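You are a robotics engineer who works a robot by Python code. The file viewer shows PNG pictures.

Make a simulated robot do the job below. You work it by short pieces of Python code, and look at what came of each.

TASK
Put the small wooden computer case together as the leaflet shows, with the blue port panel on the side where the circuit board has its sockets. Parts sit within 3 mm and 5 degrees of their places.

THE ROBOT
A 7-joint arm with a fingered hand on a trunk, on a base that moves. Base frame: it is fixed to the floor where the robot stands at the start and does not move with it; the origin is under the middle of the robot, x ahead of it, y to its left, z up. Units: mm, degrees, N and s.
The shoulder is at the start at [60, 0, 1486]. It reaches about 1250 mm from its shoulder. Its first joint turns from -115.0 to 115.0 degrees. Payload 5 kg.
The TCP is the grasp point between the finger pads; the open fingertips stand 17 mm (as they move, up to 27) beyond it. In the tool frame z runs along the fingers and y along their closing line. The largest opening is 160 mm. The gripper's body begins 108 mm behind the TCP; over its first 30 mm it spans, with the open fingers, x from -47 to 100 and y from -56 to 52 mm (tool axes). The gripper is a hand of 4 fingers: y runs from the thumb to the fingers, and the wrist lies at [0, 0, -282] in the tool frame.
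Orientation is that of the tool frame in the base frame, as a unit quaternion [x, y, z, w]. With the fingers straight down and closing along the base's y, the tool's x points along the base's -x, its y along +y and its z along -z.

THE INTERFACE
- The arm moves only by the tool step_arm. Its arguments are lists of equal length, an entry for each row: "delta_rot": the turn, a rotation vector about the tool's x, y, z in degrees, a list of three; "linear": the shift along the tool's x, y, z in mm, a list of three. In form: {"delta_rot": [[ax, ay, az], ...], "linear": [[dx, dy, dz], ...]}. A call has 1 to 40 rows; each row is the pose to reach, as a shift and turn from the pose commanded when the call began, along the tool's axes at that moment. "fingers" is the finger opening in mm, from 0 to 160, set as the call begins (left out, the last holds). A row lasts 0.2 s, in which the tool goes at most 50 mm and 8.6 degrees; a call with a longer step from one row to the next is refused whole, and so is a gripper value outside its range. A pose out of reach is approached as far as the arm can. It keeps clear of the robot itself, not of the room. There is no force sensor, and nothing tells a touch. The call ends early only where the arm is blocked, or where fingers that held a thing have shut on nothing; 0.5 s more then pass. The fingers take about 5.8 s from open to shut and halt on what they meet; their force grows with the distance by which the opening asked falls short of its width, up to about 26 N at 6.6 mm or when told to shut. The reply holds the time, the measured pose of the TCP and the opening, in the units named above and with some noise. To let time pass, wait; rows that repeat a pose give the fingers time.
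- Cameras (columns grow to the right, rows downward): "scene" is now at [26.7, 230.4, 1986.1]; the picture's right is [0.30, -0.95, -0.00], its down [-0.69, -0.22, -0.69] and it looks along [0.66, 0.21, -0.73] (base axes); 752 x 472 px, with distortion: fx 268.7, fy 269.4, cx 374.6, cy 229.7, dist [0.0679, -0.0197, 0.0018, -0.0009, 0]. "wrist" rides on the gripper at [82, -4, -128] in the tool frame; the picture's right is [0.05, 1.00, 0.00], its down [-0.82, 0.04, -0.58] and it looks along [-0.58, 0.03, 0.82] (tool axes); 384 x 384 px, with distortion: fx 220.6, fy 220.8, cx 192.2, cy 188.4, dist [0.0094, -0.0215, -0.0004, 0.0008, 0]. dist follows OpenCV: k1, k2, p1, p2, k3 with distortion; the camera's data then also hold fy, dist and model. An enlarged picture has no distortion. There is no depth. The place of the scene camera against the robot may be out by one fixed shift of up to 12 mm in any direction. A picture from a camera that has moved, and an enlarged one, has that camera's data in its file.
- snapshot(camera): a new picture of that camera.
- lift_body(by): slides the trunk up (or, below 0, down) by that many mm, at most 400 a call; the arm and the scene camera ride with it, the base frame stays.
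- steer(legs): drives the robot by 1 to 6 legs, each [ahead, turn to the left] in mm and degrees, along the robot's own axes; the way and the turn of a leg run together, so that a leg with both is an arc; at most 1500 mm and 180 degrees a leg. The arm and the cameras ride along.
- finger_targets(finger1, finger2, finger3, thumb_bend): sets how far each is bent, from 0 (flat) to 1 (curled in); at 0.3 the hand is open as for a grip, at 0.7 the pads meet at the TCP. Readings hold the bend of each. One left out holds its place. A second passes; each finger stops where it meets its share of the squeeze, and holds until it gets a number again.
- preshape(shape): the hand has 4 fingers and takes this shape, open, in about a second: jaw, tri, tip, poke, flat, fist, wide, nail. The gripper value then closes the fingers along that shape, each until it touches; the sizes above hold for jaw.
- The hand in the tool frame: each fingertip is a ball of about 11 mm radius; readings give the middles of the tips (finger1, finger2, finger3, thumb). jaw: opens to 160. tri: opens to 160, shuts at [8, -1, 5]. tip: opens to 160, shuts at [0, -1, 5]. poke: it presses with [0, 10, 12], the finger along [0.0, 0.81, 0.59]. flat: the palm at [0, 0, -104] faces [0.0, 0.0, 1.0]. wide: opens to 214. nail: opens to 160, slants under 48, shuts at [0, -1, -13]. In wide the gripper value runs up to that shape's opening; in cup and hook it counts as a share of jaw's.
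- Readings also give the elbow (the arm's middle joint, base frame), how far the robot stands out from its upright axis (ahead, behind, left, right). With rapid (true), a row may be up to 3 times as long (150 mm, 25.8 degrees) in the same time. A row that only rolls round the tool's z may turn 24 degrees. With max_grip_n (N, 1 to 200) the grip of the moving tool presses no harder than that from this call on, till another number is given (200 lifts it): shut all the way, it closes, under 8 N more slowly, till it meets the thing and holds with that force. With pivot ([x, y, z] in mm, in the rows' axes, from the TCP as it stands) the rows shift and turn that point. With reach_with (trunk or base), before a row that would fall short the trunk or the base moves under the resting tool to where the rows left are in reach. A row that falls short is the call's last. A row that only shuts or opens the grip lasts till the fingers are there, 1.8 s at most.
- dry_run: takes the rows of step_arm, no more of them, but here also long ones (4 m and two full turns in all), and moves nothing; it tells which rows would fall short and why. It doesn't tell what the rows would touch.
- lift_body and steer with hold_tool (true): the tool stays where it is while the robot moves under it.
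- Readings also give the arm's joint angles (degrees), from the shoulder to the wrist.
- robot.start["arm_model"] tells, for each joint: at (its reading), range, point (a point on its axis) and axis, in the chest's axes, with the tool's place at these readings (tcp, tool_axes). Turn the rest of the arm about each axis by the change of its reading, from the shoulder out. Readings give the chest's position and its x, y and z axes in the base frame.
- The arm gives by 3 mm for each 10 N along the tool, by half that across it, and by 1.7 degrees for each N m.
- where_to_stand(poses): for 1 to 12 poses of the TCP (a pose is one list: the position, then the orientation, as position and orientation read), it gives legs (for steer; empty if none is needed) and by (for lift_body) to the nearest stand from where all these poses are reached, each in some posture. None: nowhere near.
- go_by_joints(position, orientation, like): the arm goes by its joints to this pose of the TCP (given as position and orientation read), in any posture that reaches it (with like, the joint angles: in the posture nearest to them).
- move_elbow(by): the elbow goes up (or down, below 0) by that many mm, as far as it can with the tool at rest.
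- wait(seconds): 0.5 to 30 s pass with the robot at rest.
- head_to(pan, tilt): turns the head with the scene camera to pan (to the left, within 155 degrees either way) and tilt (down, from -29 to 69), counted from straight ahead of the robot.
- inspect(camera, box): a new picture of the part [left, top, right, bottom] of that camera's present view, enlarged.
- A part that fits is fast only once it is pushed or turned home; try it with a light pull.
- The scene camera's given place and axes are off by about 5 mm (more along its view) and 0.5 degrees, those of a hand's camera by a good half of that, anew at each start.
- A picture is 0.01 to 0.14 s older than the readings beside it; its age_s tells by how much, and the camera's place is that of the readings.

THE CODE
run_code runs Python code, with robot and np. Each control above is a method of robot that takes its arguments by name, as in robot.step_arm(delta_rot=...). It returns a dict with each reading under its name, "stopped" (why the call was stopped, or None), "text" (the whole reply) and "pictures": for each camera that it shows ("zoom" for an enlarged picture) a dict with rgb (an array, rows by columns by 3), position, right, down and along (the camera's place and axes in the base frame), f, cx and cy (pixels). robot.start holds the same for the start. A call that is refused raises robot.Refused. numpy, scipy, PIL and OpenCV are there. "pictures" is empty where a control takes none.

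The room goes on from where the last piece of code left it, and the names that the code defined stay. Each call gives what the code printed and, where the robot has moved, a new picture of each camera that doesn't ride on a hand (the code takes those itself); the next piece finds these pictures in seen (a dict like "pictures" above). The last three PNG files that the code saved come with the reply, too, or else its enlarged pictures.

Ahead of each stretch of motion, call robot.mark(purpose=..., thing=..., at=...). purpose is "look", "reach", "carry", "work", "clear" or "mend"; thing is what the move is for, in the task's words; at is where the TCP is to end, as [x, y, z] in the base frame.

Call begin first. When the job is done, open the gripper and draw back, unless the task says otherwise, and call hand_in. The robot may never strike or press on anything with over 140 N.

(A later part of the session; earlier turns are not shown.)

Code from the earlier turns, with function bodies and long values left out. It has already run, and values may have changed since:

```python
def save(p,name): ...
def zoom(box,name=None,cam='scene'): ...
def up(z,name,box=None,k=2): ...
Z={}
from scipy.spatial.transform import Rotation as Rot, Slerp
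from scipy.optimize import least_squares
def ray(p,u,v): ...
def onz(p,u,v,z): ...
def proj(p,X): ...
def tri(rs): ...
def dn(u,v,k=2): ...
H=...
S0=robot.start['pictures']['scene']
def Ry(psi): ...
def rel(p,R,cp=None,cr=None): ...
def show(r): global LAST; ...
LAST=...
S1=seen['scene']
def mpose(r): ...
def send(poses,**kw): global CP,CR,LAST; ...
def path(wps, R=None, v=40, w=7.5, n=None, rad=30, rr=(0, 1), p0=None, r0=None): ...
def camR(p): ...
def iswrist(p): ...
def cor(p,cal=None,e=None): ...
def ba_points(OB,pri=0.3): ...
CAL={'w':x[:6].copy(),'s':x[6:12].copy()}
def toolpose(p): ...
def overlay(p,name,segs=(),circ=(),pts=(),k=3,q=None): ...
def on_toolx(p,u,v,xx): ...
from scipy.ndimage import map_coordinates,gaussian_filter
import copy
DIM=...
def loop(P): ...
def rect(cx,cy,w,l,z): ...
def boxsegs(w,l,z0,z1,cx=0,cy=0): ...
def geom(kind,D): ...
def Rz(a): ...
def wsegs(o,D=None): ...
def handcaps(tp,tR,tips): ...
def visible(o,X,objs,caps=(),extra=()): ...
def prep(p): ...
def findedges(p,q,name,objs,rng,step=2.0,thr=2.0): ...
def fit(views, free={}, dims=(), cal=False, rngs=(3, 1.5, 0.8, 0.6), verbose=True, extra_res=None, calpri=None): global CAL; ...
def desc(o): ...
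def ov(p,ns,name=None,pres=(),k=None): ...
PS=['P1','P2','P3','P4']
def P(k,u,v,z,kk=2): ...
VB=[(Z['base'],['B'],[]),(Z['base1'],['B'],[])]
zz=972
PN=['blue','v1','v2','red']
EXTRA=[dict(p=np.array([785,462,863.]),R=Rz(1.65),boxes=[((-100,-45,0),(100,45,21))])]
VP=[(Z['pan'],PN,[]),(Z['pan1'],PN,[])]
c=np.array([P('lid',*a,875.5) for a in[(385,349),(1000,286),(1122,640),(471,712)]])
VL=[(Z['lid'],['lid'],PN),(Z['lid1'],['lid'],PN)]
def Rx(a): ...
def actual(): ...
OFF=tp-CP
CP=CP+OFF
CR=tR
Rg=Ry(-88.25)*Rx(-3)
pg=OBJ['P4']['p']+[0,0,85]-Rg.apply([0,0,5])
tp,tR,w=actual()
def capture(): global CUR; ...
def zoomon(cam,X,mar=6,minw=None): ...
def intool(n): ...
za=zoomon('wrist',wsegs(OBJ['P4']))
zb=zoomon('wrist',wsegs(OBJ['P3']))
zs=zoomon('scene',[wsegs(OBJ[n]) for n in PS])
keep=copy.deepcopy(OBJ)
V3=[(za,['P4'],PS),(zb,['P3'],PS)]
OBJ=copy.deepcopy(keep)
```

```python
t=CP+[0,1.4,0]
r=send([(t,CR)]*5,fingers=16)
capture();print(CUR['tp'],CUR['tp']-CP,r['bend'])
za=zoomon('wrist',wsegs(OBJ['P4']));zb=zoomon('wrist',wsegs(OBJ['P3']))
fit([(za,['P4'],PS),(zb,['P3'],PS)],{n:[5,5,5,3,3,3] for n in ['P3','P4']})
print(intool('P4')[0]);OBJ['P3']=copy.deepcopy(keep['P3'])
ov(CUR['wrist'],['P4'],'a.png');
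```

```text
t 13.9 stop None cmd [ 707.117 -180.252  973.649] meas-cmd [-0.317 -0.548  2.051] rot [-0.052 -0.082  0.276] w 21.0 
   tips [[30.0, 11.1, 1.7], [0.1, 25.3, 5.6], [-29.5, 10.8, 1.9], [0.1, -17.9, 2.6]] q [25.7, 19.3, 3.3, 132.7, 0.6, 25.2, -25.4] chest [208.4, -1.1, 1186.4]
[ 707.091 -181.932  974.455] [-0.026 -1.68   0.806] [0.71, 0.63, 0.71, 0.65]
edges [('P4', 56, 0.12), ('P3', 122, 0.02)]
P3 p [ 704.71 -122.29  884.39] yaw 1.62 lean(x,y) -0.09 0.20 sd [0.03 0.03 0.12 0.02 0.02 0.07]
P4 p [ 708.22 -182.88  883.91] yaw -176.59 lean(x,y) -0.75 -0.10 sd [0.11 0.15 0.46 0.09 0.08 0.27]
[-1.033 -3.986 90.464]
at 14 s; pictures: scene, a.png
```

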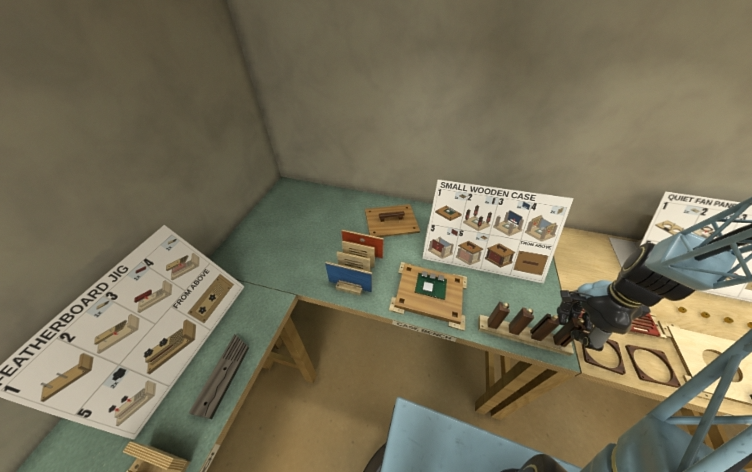

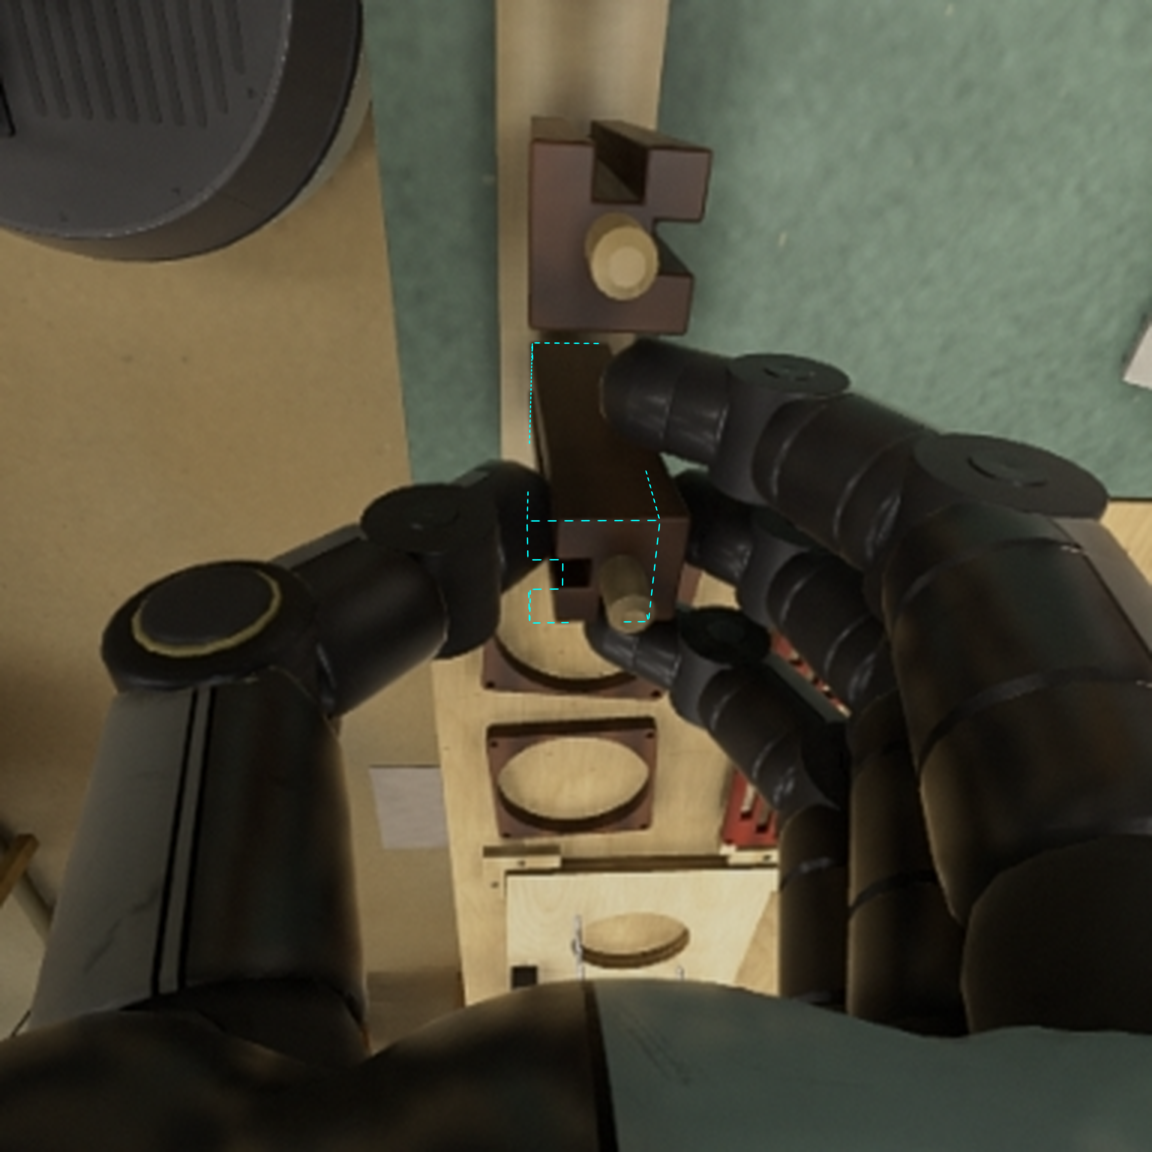

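```python
OBJ['P4']=copy.deepcopy(keep['P4']);OBJ['P4']['R']=Rot.from_euler('y',2.8,degrees=True)*OBJ['P4']['R'];OBJ['P4']['p']+=[.3,-.8,1]
za=zoomon('wrist',wsegs(OBJ['P4']),mar=12);zs=zoomon('scene',wsegs(OBJ['P4']))
fit([(za,['P4'],PS),(zs,['P4'],PS)],{'P4':[5,5,5,3,3,3]})
ov(za,['P4'],'a.png');ov(zs,['P4'],'b.png',PS);print(intool('P4')[0])
```

```text
edges [('P4', 100, 0.1), ('P4', 114, 0.13)]
P4 p [ 707.06 -181.19  886.21] yaw -177.78 lean(x,y) 2.76 0.31 sd [0.04 0.05 0.07 0.03 0.02 0.08]
[ 0.693 -4.956 88.104]
at 14 s; pictures: a.png, b.png
```

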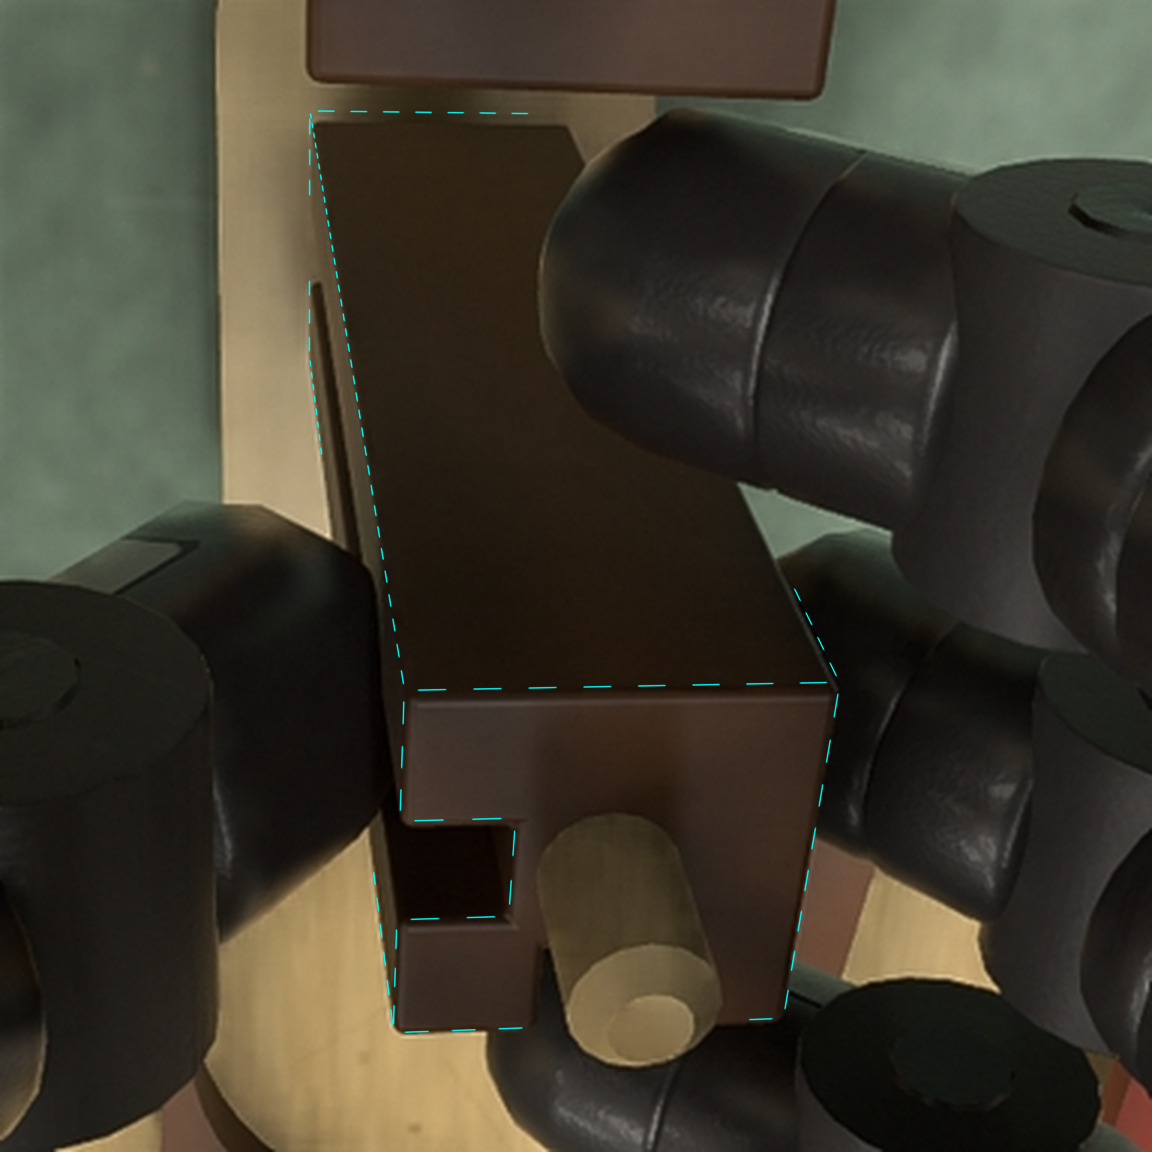

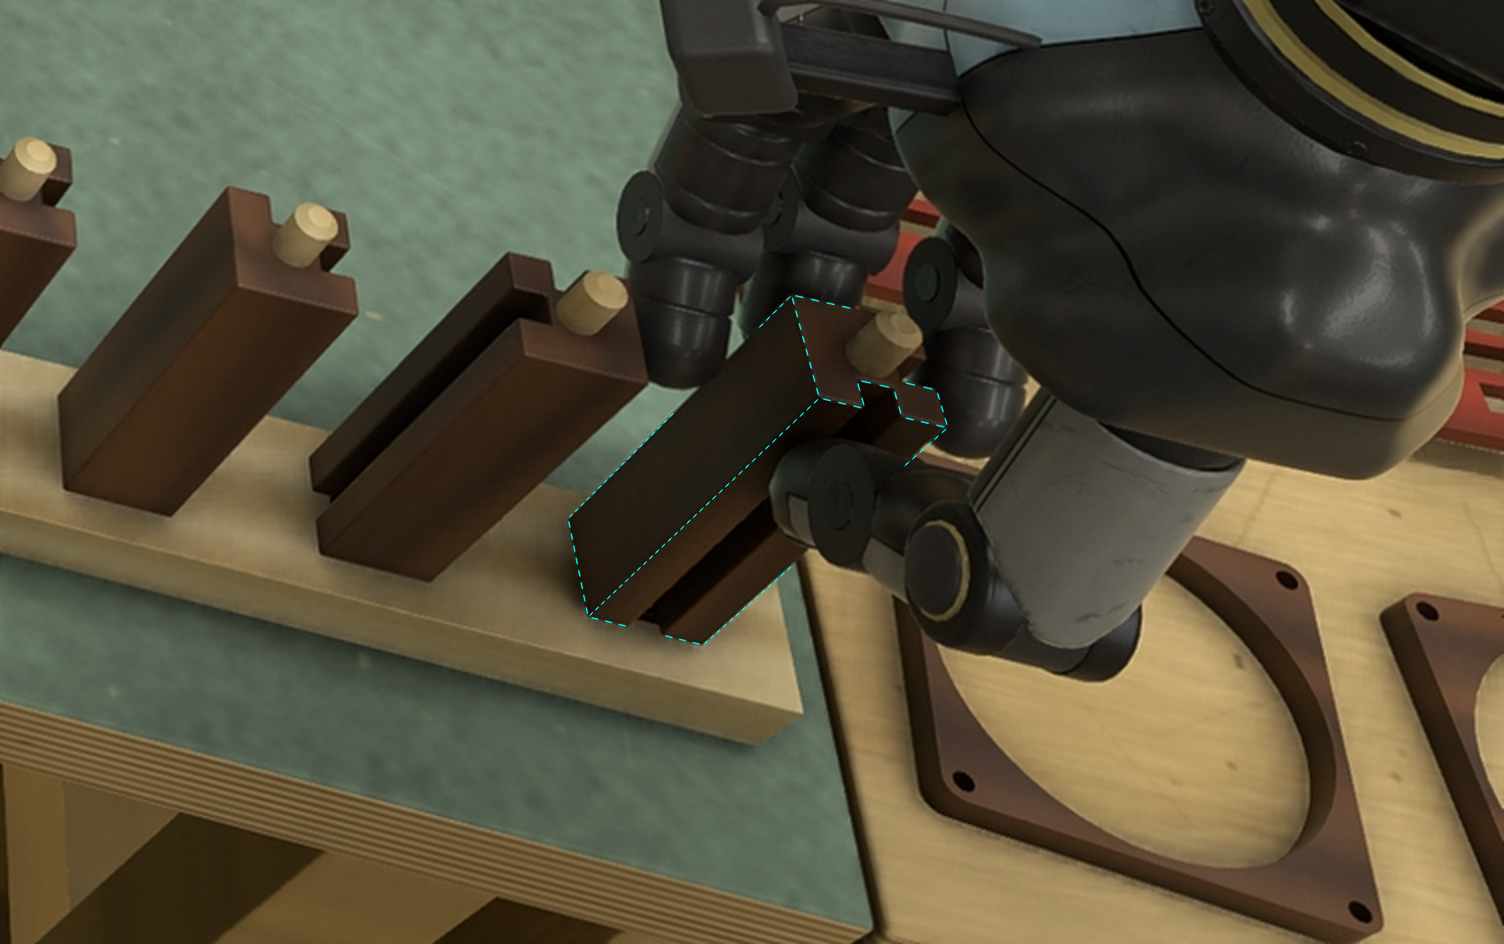

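```python
def hole(i,j): return OBJ['B']['p']+OBJ['B']['R'].apply([i*65,j*85,0])
robot.mark(purpose='carry',thing='first corner post',at=list(map(float,hole(1,-1)+[0,0,90])))
ip,iR=intool('P4')
R1=Rot.from_euler('y',-1.8,degrees=True)*CR
c=CP.copy()
ps=[(c+[-2,0,1],Rot.from_euler('y',-1,degrees=True)*CR)]+[(c+[-3.5,0,z],R1) for z in (4,9,16,27,40,50,55)]
r=send(ps)
def follow(n,ip,iR): OBJ[n]['p']=CUR['tp']+CUR['tR'].apply(ip);OBJ[n]['R']=CUR['tR']*iR
capture();print(CUR['tp']-CP);follow('P4',ip,iR)
za=zoomon('wrist',wsegs(OBJ['P4']),mar=12);zs=zoomon('scene',wsegs(OBJ['P4']))
fit([(za,['P4'],PS),(zs,['P4'],PS)],{'P4':[5,5,5,3,3,3]})
ov(za,['P4'],'a.png');ov(zs,['P4'],'b.png',PS);print(intool('P4')[0])
```

```text
t 16.0 stop None cmd [ 703.617 -180.252 1028.649] meas-cmd [ 0.483 -1.748  0.151] rot [-0.107  0.178  0.109] w 18.7 
   tips [[29.7, 14.5, 4.8], [0.2, 22.3, 7.3], [-30.8, 15.3, 5.8], [-0.1, -22.1, 4.0]] q [26.9, 12.7, 4.1, 132.6, 1.8, 30.4, -26.8] chest [208.4, -1.1, 1186.5]
[-1.037 -1.337 -0.91 ]
edges [('P4', 71, 0.21), ('P4', 100, 0.32)]
P4 p [ 707.48 -181.51  936.38] yaw -179.21 lean(x,y) -0.34 -0.05 sd [0.05 0.08 0.15 0.04 0.05 0.14]
[ 0.269 -2.648 91.45 ]
at 16 s; pictures: scene, a.png, b.png
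```

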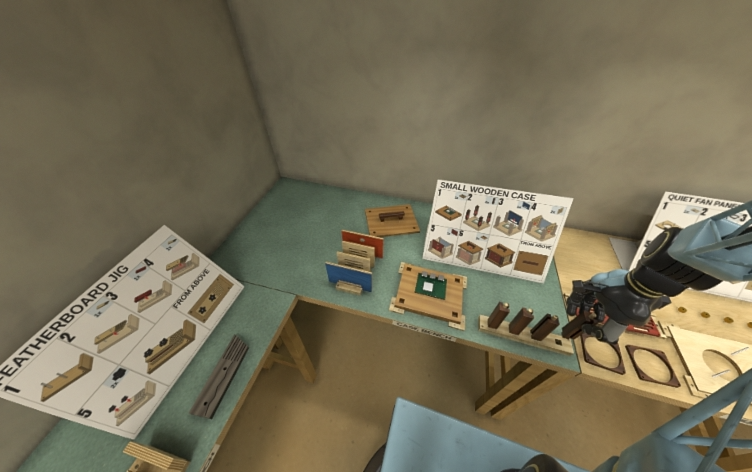

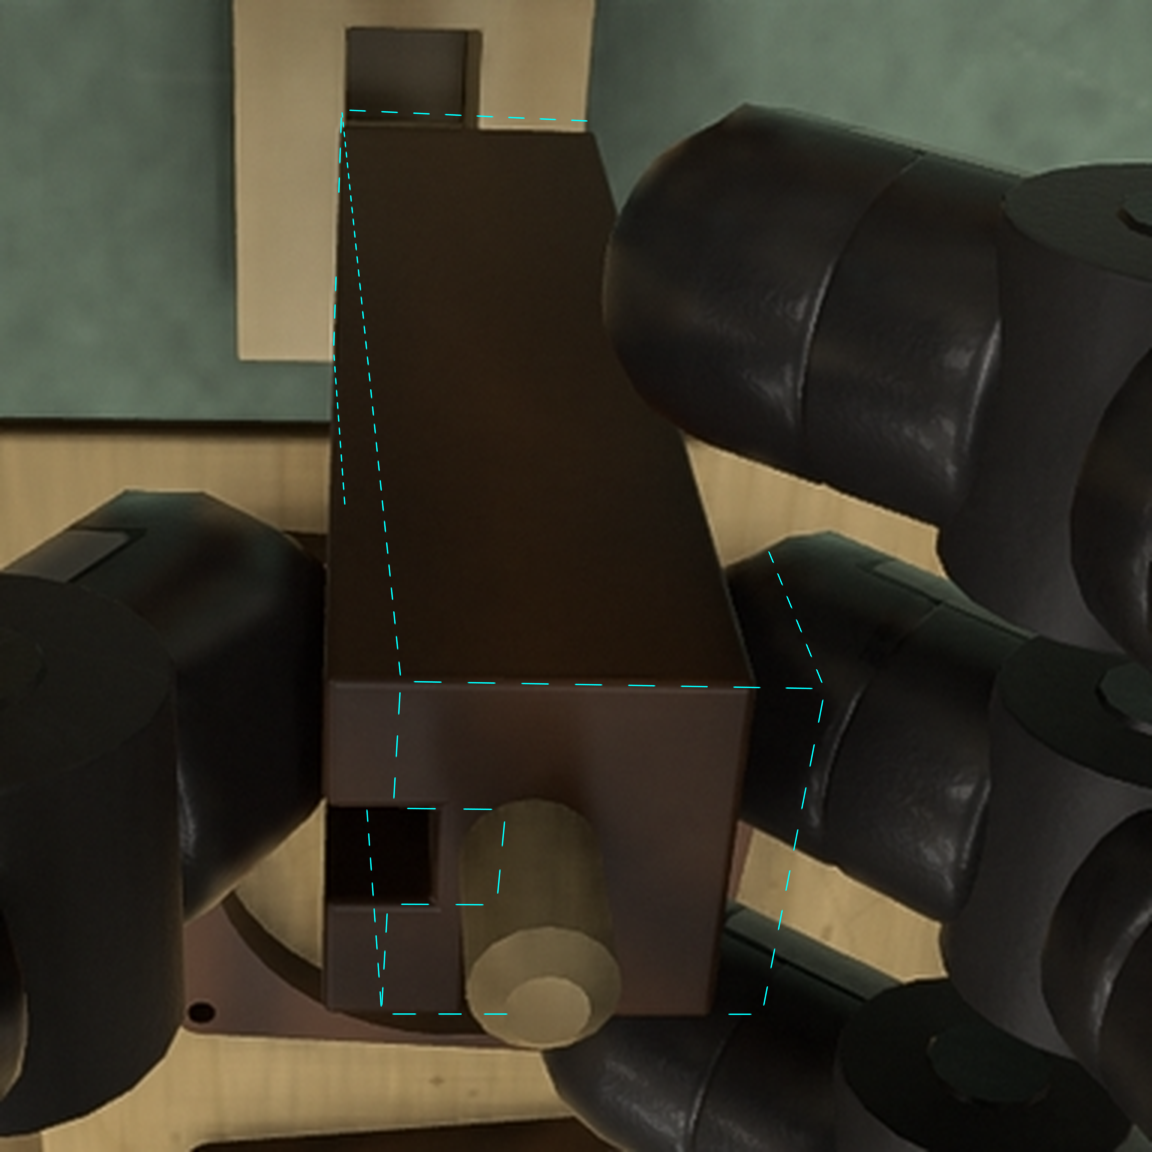

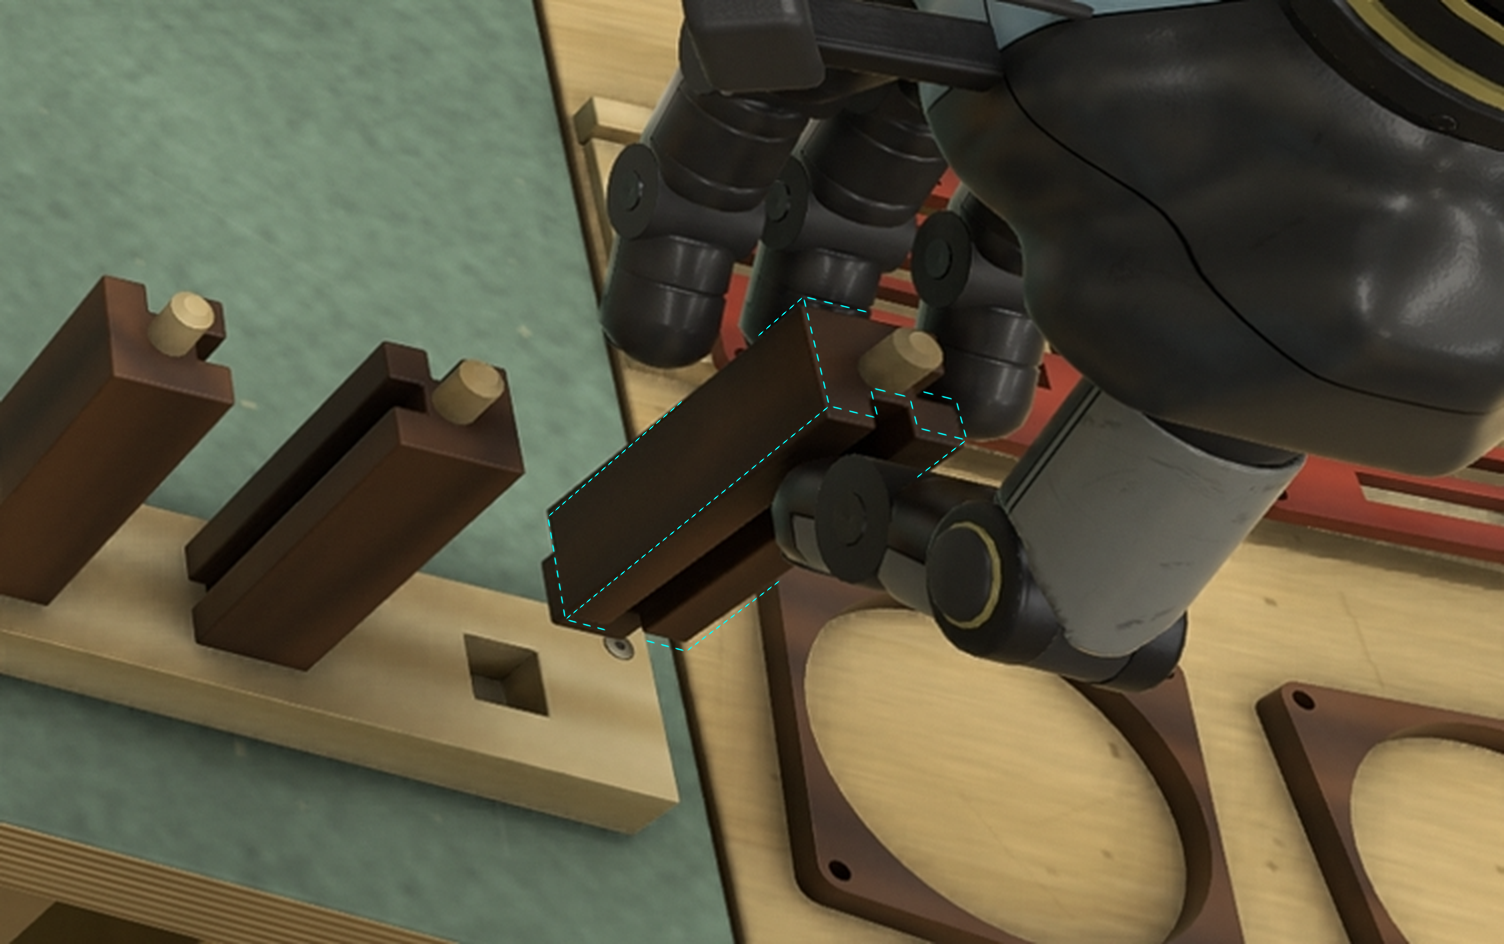

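```python
def cor(p,cal=None,e=None):
    cal=CAL if cal is None else cal
    c=cal['w'] if iswrist(p) else cal['s']
    if 'cap' in p: c=c+p['cap']['e']
    if '_M' not in p: p['_M']=camR(p)
    M=p['_M'];q={k:p[k] for k in('f','fy','cx','cy','dist') if k in p}
    q['position']=np.array(p['position'])+M@c[:3]
    M=M@Rot.from_rotvec(c[3:],degrees=True).as_matrix()
    q['right'],q['down'],q['along']=M.T
    return q
SW=np.array([.8]*3+[.12]*3);SS=np.array([.2]*3+[.015]*3)
def newcap(w): return dict(e=np.zeros(6),s=SW if w else SS)
for grp in (['w0'],['w1','w1a','w1b'],['w2','w2a','w2b','w2f'],['base','posts','pan','lid'],['base1','posts1','pan1','lid1']):
    c=newcap(iswrist(Z[grp[0]]))
    for k in grp: Z[k]['cap']=c
c=newcap(True)
for v in V3: v[0]['cap']=c
def capture():
    global CUR
    w=robot.snapshot(camera='wrist')['pictures']['wrist'];s=robot.snapshot(camera='scene')['pictures']['scene']
    tp,tR=toolpose(w);CUR=dict(wrist=w,scene=s,tp=tp,tR=tR,caps=handcaps(tp,tR,LAST['fingertips']),cp=CP.copy(),cr=CR)
    w['caps']=s['caps']=CUR['caps'];w['cap']=newcap(True);s['cap']=newcap(False)
    print('   cam-tool minus cmd',tp-CP,(tR*CR.inv()).as_rotvec(degrees=True));return CUR
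_zoomon=zoomon
def zoomon(cam,X,mar=6,minw=None):
    z=_zoomon(cam,X,mar,minw);z['cap']=CUR[cam]['cap'];return z
def coarse(views,n,sig,piv=None,its=(5,3,2,1.2),N=500,seed=0):
    rg=np.random.default_rng(seed);o=OBJ[n];S,_=geom(o['kind'],DIM);XL=[];DL=[]
    for a,b in S:
        L=np.linalg.norm(b-a)
        for t in np.linspace(.12,.88,max(1,min(int(L/3),10))): XL.append(a+(b-a)*t);DL.append((b-a)/L)
    XL=np.array(XL);DL=np.array(DL);piv=XL.mean(0) if piv is None else np.array(piv,float);sig=np.array(sig,float)
    for it,bl in enumerate(its):
        X=o['R'].apply(XL)+o['p'];D=o['R'].apply(DL);c=o['R'].apply(piv)+o['p']
        Q=rg.normal(size=(N*(4 if it==0 else 1),6))*sig*(.5**it);Q[0]=0
        RM=Rot.from_rotvec(Q[:,3:],degrees=True).as_matrix();sc=np.zeros(len(Q))
        for p,ns,pres in views:
            if n not in ns: continue
            q=cor(p);v=visible(q['position'],X,{m:OBJ[m] for m in set(ns)|set(pres)},p.get('caps',()),EXTRA)
            if not v.any(): continue
            if '_G' not in p:
                im=prep(p);gx=np.gradient(im,axis=1);gy=np.gradient(im,axis=0)
                p['_G']=np.array([np.clip(np.linalg.norm(gx*np.cos(a)+gy*np.sin(a),axis=2)-np.linalg.norm(-gx*np.sin(a)+gy*np.cos(a),axis=2)-1,0,10) for a in np.arange(12)*np.pi/12])
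            ppm=q['f']/((c-q['position'])@q['along']);b=max(.8,bl*ppm/4)
            G=gaussian_filter(p['_G'],(0,b,b))*b
            tg=proj(q,X[v]+D[v]*.5)-proj(q,X[v]);ai=np.round((np.arctan2(tg[:,1],tg[:,0])+np.pi/2)/(np.pi/12)).astype(int)%12
            XX=np.einsum('nij,mj->nmi',RM,X[v]-c)+c+Q[:,None,:3];u=proj(q,XX.reshape(-1,3))
            sc+=map_coordinates(G,[np.tile(ai,len(Q)),u[:,1],u[:,0]],order=1).reshape(len(Q),-1).sum(1)
        j=np.argmax(sc);R=Rot.from_rotvec(Q[j,3:],degrees=True)
        o['p']=R.apply(o['p']-c)+c+Q[j,:3];o['R']=R*o['R']
def fit(views,free={},dims=(),cal=False,rngs=(2,1.2,.8,.6),verbose=True,extra_res=None,fixcaps=False):
    fn=list(free);base={n:(OBJ[n]['p'].copy(),OBJ[n]['R']) for n in fn}
    cps=[] if fixcaps else list({id(v[0]['cap']):v[0]['cap'] for v in views if 'cap' in v[0]}.values())
    i1=6*len(fn);i2=i1+len(dims);i3=i2+6*len(cps)
    x=np.r_[np.zeros(i1),[DIM[d] for d in dims],np.ravel([c['e'] for c in cps]),np.r_[CAL['w'],CAL['s']] if cal else []];x0=x.copy()
    def setx(x):
        for i,n in enumerate(fn):
            OBJ[n]['p']=base[n][0]+x[6*i:6*i+3];OBJ[n]['R']=Rot.from_rotvec(x[6*i+3:6*i+6],degrees=True)*base[n][1]
        for i,d in enumerate(dims): DIM[d]=float(x[i1+i])
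        for i,c in enumerate(cps): c['e']=x[i2+6*i:i2+6*i+6].copy()
        if cal: CAL['w']=x[-12:-6].copy();CAL['s']=x[-6:].copy()
    for rng in rngs:
        setx(x);M=[]
        for p,ns,pres in views:
            q=cor(p);M.append([(n,findedges(p,q,n,{m:OBJ[m] for m in set(ns)|set(pres)},rng)) for n in ns])
        kk=max(1,rng/.6)
        def res(x,split=False):
            setx(x);out=[];WS={}
            for (p,_,_),mm in zip(views,M):
                q=cor(p)
                for n,E in mm:
                    if not len(E): continue
                    if n not in WS: WS[n]=wsegs(OBJ[n])
                    S=WS[n][E[:,0].astype(int)];X=S[:,0]+(S[:,1]-S[:,0])*E[:,1:2]
                    e=((proj(q,X)-E[:,2:4])*E[:,4:6]).sum(1)
                    out.append('%s/%s %d %.2f'%('w' if iswrist(p) else 's',n,len(e),np.median(np.abs(e/E[:,7]))) if split else e*E[:,6]/np.hypot(.3,.1*E[:,7]))
            if split: return out
            e=np.concatenate(out)/kk;e=np.sign(e)*np.sqrt(np.log1p(e*e/2)*2)*kk*.35
            pr=[x[6*i:6*i+6]/np.array(free[n],float) for i,n in enumerate(fn)]+[(x-x0)[i1:i2]/2]+[c['e']/c['s'] for c in cps]
            if cal: pr.append(x[-12:]/np.array([2.5]*3+[.3]*3+[8]*3+[.5]*3))
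            if extra_res: pr.append(np.atleast_1d(extra_res()))
            return np.concatenate([e]+pr)
        s=least_squares(res,x,max_nfev=12);x=s.x
    setx(x)
    if verbose:
        sd=np.sqrt(np.diag(np.linalg.pinv(s.jac.T@s.jac)))
        print('edges',res(x,True))
        for i,n in enumerate(fn): print(n,desc(OBJ[n]),'sd',np.round(sd[6*i:6*i+6],2))
        if dims: print({d:round(DIM[d],2) for d in dims})
        print('capture err',[np.round(c['e'],2).tolist() for c in cps])
        if cal: print(CAL,'sd',sd[-12:])
F6=[5,5,5,3,3,3]
capture()
za=zoomon('wrist',wsegs(OBJ['P4']),mar=12);zs=zoomon('scene',wsegs(OBJ['P4']));zb=zoomon('wrist',wsegs(OBJ['P3']))
V4=[(za,['P4'],PS),(zs,['P4'],PS),(zb,['P3'],PS)]
coarse(V4,'P4',[2,2,1,2,2,1.5]);fit(V4,{'P4':F6})
ov(za,['P4'],'a.png',k=2);ov(zs,['P4'],'b.png',PS,k=1);print(intool('P4')[0])
```

```text
cam-tool minus cmd [-1.037 -1.337 -0.91 ] [-0.167  0.063  0.103]
edges ['w/P4 94 0.09', 's/P4 91 0.21', 'w/P3 122 0.05']
P4 p [ 709.28 -180.24  935.27] yaw -177.69 lean(x,y) -2.62 -0.50 sd [0.19 0.42 0.55 0.21 0.11 0.3 ]
capture err [[1.67, -0.71, 0.15, 0.14, -0.03, 0.02], [-0.07, -0.1, 0.09, 0.01, -0.01, -0.0]]
[ 1.491 -0.908 92.708]
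at 16 s; pictures: a.png, b.png
```

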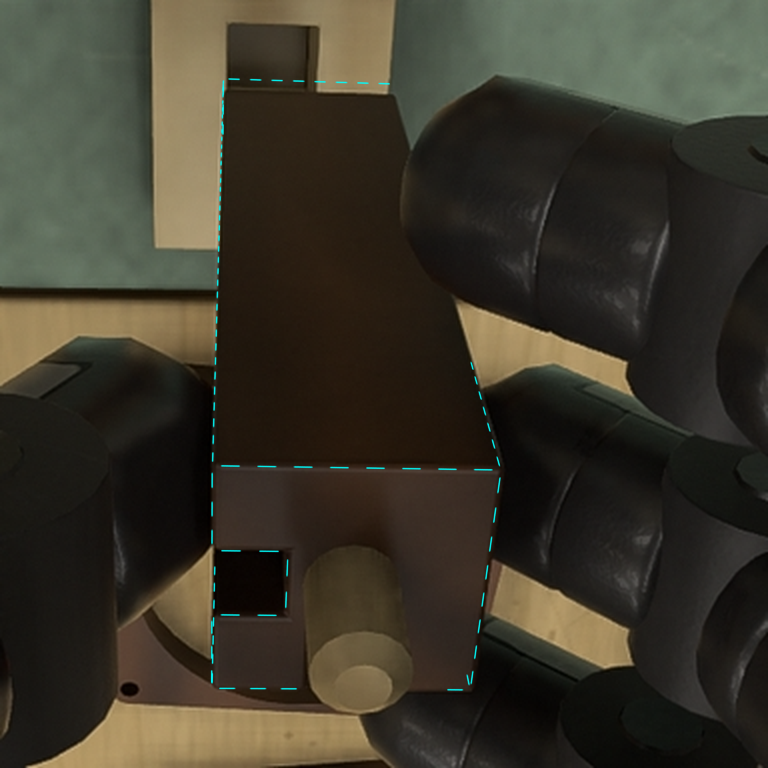

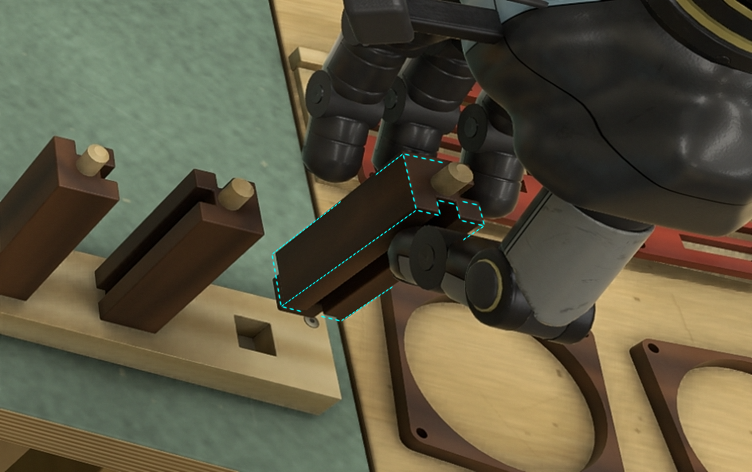

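```python
def bright(z,name,g=.5,k=2,box=None):
    up({'rgb':(255*(z['rgb']/255.)**g)},name,box,k)
zt=zoomon('scene',[OBJ['P4']['p']+[0,0,-10]],minw=14);bright(zt,'a.png')
_geom=geom
def geom(kind,D):
    if kind=='postT':
        S,X=_geom('post',D);t=D['ten'];B=boxsegs(t,t,-D['tl'],0)
        return np.r_[S,np.array(B[:4]+B[8:],float)],np.r_[X,[[(-t/2,-t/2,-D['tl']),(t/2,t/2,1)]]]
    return _geom(kind,D)
OBJ['P4']['kind']='postT'
coarse([V4[0]],'P4',[1,1,1,1.5,1.5,1]);fit([V4[0],V4[2]],{'P4':F6})
ov(za,['P4'],'b.png',k=2);ov(zt,['P4'],'c.png',PS,k=1);print(intool('P4')[0])
```

```text
edges ['w/P4 110 0.09', 'w/P3 122 0.05']
P4 p [ 709.04 -181.56  936.37] yaw -178.36 lean(x,y) -2.51 0.52 sd [0.16 0.21 0.69 0.13 0.1  0.29]
capture err [[1.68, -0.74, 0.11, 0.13, -0.02, 0.01]]
[ 0.169 -1.103 91.588]
at 16 s; pictures: a.png, b.png, c.png
```

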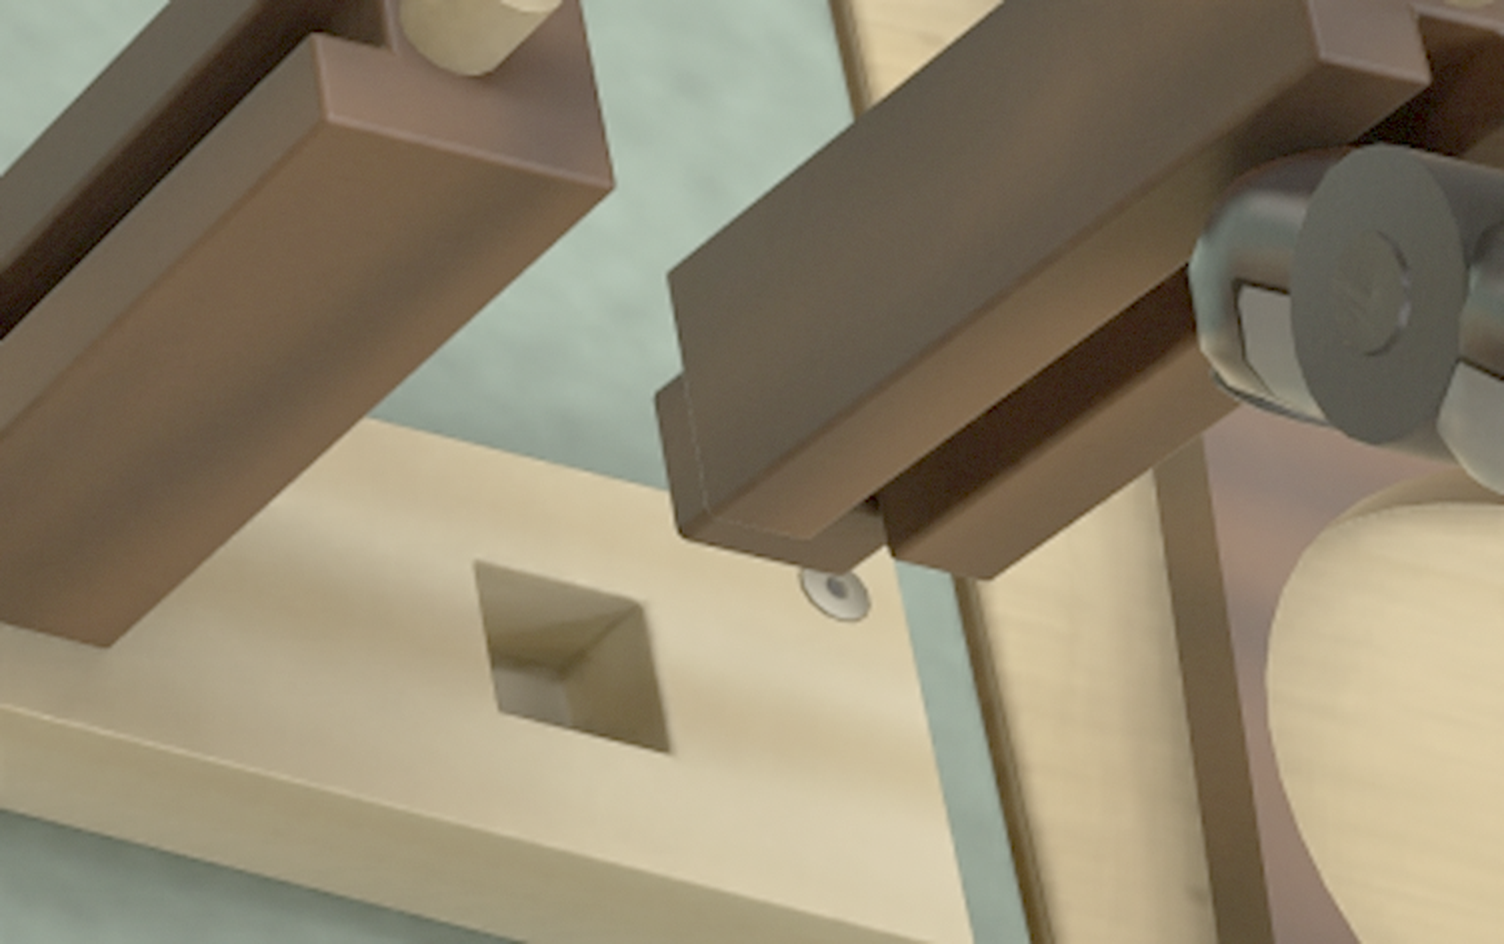

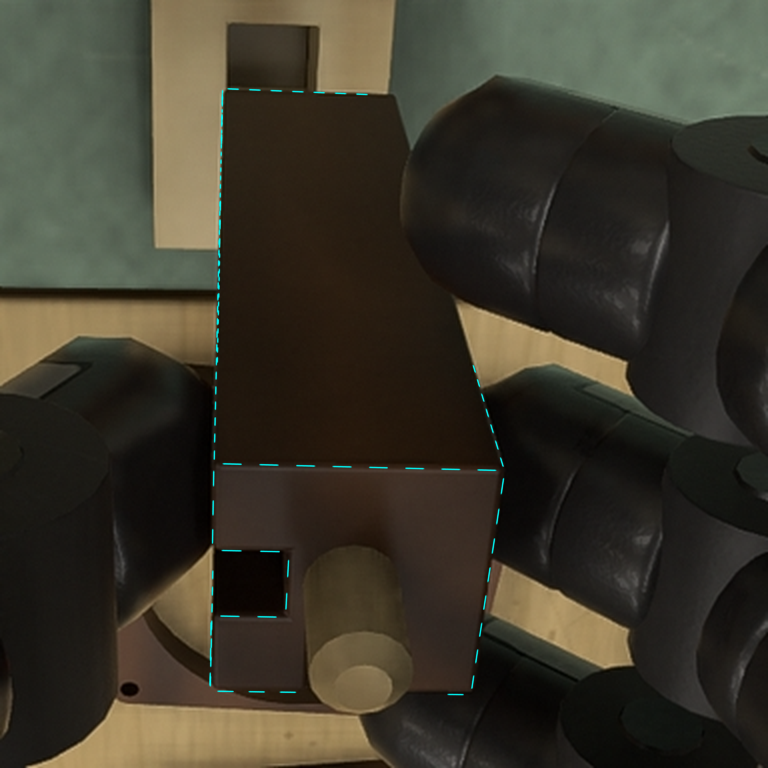

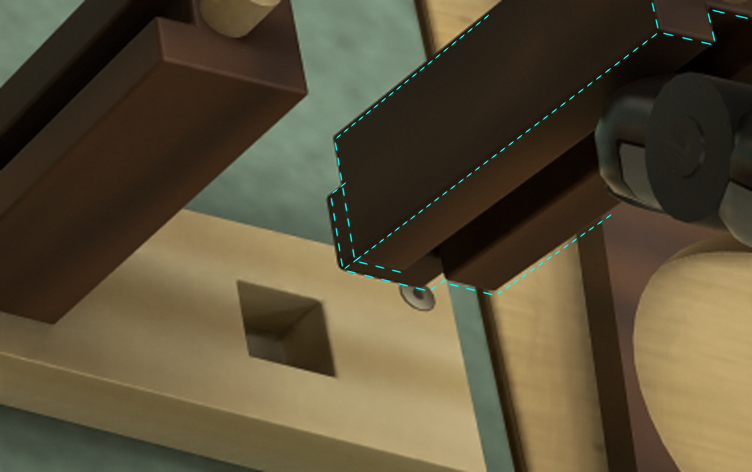

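```python
V4=[(za,['P4'],PS),(zs,['P4'],PS),(zb,['P3'],PS),(zt,['P4'],PS)]
fit(V4,{'P4':F6},dims=['ten','tl'],rngs=(1,.8,.5))
ov(za,['P4'],'a.png',k=2);ov(zt,['P4'],'b.png',PS,k=1);print(intool('P4')[0])
for n,a,b in(('TL',(434,207),(437.5,180)),('TR',(530,222),(574,198)),('BL',(424,263),(423,257)),('BR',(511,282),(544,282))):
    print(n,*tri([ray(cor(S0),*a),ray(cor(S1),*b)]),onz(cor(S1),*b,864))
BL,BR=onz(cor(S1),423,257,864),onz(cor(S1),544,282,864)
for zz in (980,1000,1020,1040,1060,1080): print(zz,onz(cor(S1),437.5,180,zz),np.linalg.norm(onz(cor(S1),437.5,180,zz)-onz(cor(S1),574,198,zz)),np.linalg.norm(BL-BR))
```

```text
edges ['w/P4 96 0.09', 's/P4 143 0.09', 'w/P3 122 0.06', 's/P4 104 0.10']
P4 p [ 709.43 -181.56  936.44] yaw -177.04 lean(x,y) -2.60 0.52 sd [0.14 0.18 0.47 0.07 0.07 0.2 ]
{'ten': 15.23, 'tl': 16.11}
capture err [[1.75, -0.65, 0.03, 0.14, -0.0, -0.06], [-0.05, 0.03, 0.03, 0.0, -0.0, 0.0]]
[ 0.156 -0.71  91.549]
TL [1037.408  255.855 1131.215] [1.03, 1.03] [1421.523  263.643  864.   ]
TR [1064.518 -162.063 1134.268] [0.42, 0.42] [1467.544 -357.35   864.   ]
BL [810.678 242.711 983.545] [0.65, 0.65] [907.642 244.515 864.   ]
BR [ 904.693 -163.537  891.745] [1.55, 1.55] [ 929.94 -177.56  864.  ]
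980 [1254.809  259.817  980.   ] 534.8768497254642 422.6633813447042
1000 [1226.065  259.158 1000.   ] 519.7355062800036 422.6633813447042
1020 [1197.321  258.498 1020.   ] 504.59416283454334 422.6633813447042
1040 [1168.577  257.839 1040.   ] 489.45281938908283 422.6633813447042
1060 [1139.833  257.179 1060.   ] 474.3114759436224 422.6633813447042
1080 [1111.089  256.519 1080.   ] 459.17013249816193 422.6633813447042
at 16 s; pictures: a.png, b.png
```

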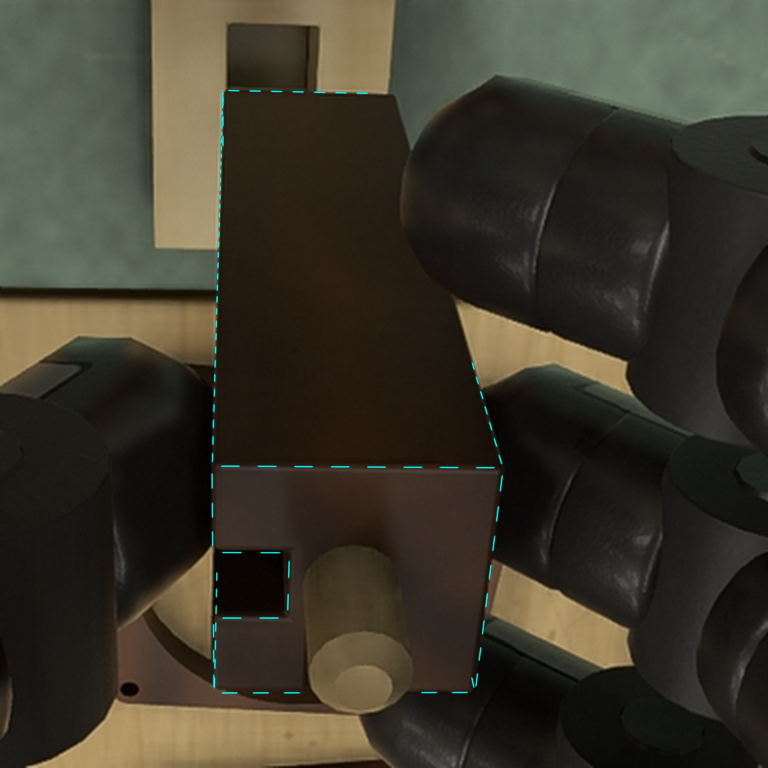

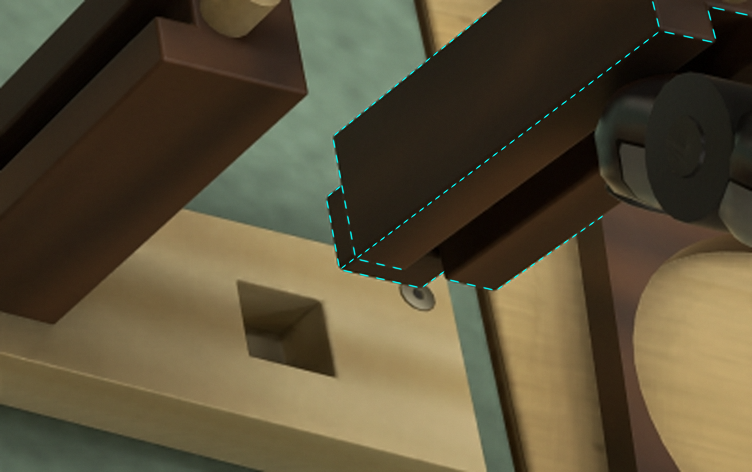

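```python
def truetool(C=None):
    C=C or CUR
    q=cor(C['wrist'],cal={'w':np.zeros(6)});return toolpose(q)
def intool(n):
    tp,tR=truetool();o=OBJ[n]
    print('   true tool minus cmd',tp-CUR['cp'],(tR*CUR['cr'].inv()).as_rotvec(degrees=True))
    return tR.inv().apply(o['p']-tp),tR.inv()*o['R']
def goal(n,p,R):
    # commanded pose that takes object n from its measured pose to (p,R)
    o=OBJ[n];dR=R*o['R'].inv();return np.array(p)+dR.apply(CUR['cp']-o['p']),dR*CUR['cr']
ip,iR=intool('P4')
th=1.8
gp,gR=goal('P4',hole(1,-1)+[0,0,25],Rz(th+90));print(gp)
ps=path([[770,-172,1042],gp+[0,-30,30],gp],gR,rad=50,rr=(.08,.95));print(len(ps))
r=send(ps)
capture();follow('P4',ip,iR)
def postviews(n,pres):
    za=zoomon('wrist',wsegs(OBJ[n]),mar=14);zs=zoomon('scene',wsegs(OBJ[n]));zb=zoomon('wrist',wsegs(OBJ['B']));zc=zoomon('scene',wsegs(OBJ['B']))
    zd=zoomon('wrist',[OBJ[n]['p']+[0,0,-25]],minw=5)
    return [(z,[n,'B'],pres) for z in (za,zs,zb,zc,zd)]
V5=postviews('P4',PS)
coarse(V5,'P4',[1,1,1,1,1,1]);fit(V5,{'P4':F6},rngs=(3,2,1,.6))
ov(V5[0][0],['P4','B'],'a.png',k=2);ov(V5[1][0],['P4','B'],'b.png',k=2);ov(V5[2][0],['P4','B'],'c.png',k=2);print(intool('P4')[0],hole(1,-1))
```

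```text
true tool minus cmd [ 0.665 -0.378 -1.366] [-0.038  0.11   0.159]
[ 828.082  114.876 1000.762]
15
t 19.5 stop None cmd [ 828.082  114.876 1000.762] meas-cmd [0.518 0.024 0.738] rot [0.147 0.098 0.218] w 17.6 
   tips [[30.3, 17.1, 5.7], [0.2, 22.3, 7.3], [-29.6, 16.6, 6.1], [0.0, -22.2, 4.0]] q [-21.7, 25.6, -10.3, 116.4, 3.7, 38.3, 98.1] chest [208.3, -0.9, 1186.0]
   cam-tool minus cmd [-0.962 -0.319  2.203] [-0.009  0.142  0.253]
edges ['w/P4 98 0.11', 'w/B 34 0.08', 's/P4 143 0.15', 's/B 120 0.08', 'w/P4 76 0.13', 'w/B 116 0.08', 's/P4 128 0.13', 's/B 209 0.07', 'w/P4 41 0.06', 'w/B 20 0.12']
P4 p [828.69 113.19 909.67] yaw 91.16 lean(x,y) -0.06 1.07 sd [0.1  0.07 0.17 0.05 0.08 0.18]
capture err [[-0.3, -1.8, 0.12, 0.21, -0.07, -0.1], [0.09, -0.02, 0.15, 0.0, 0.0, 0.0]]
   true tool minus cmd [0.877 0.246 0.76 ] [ 0.12  -0.056  0.305]
[-1.261 -1.433 91.851] [827.571 113.269 883.38 ]
at 19 s; pictures: scene, a.png, b.png, c.png
```

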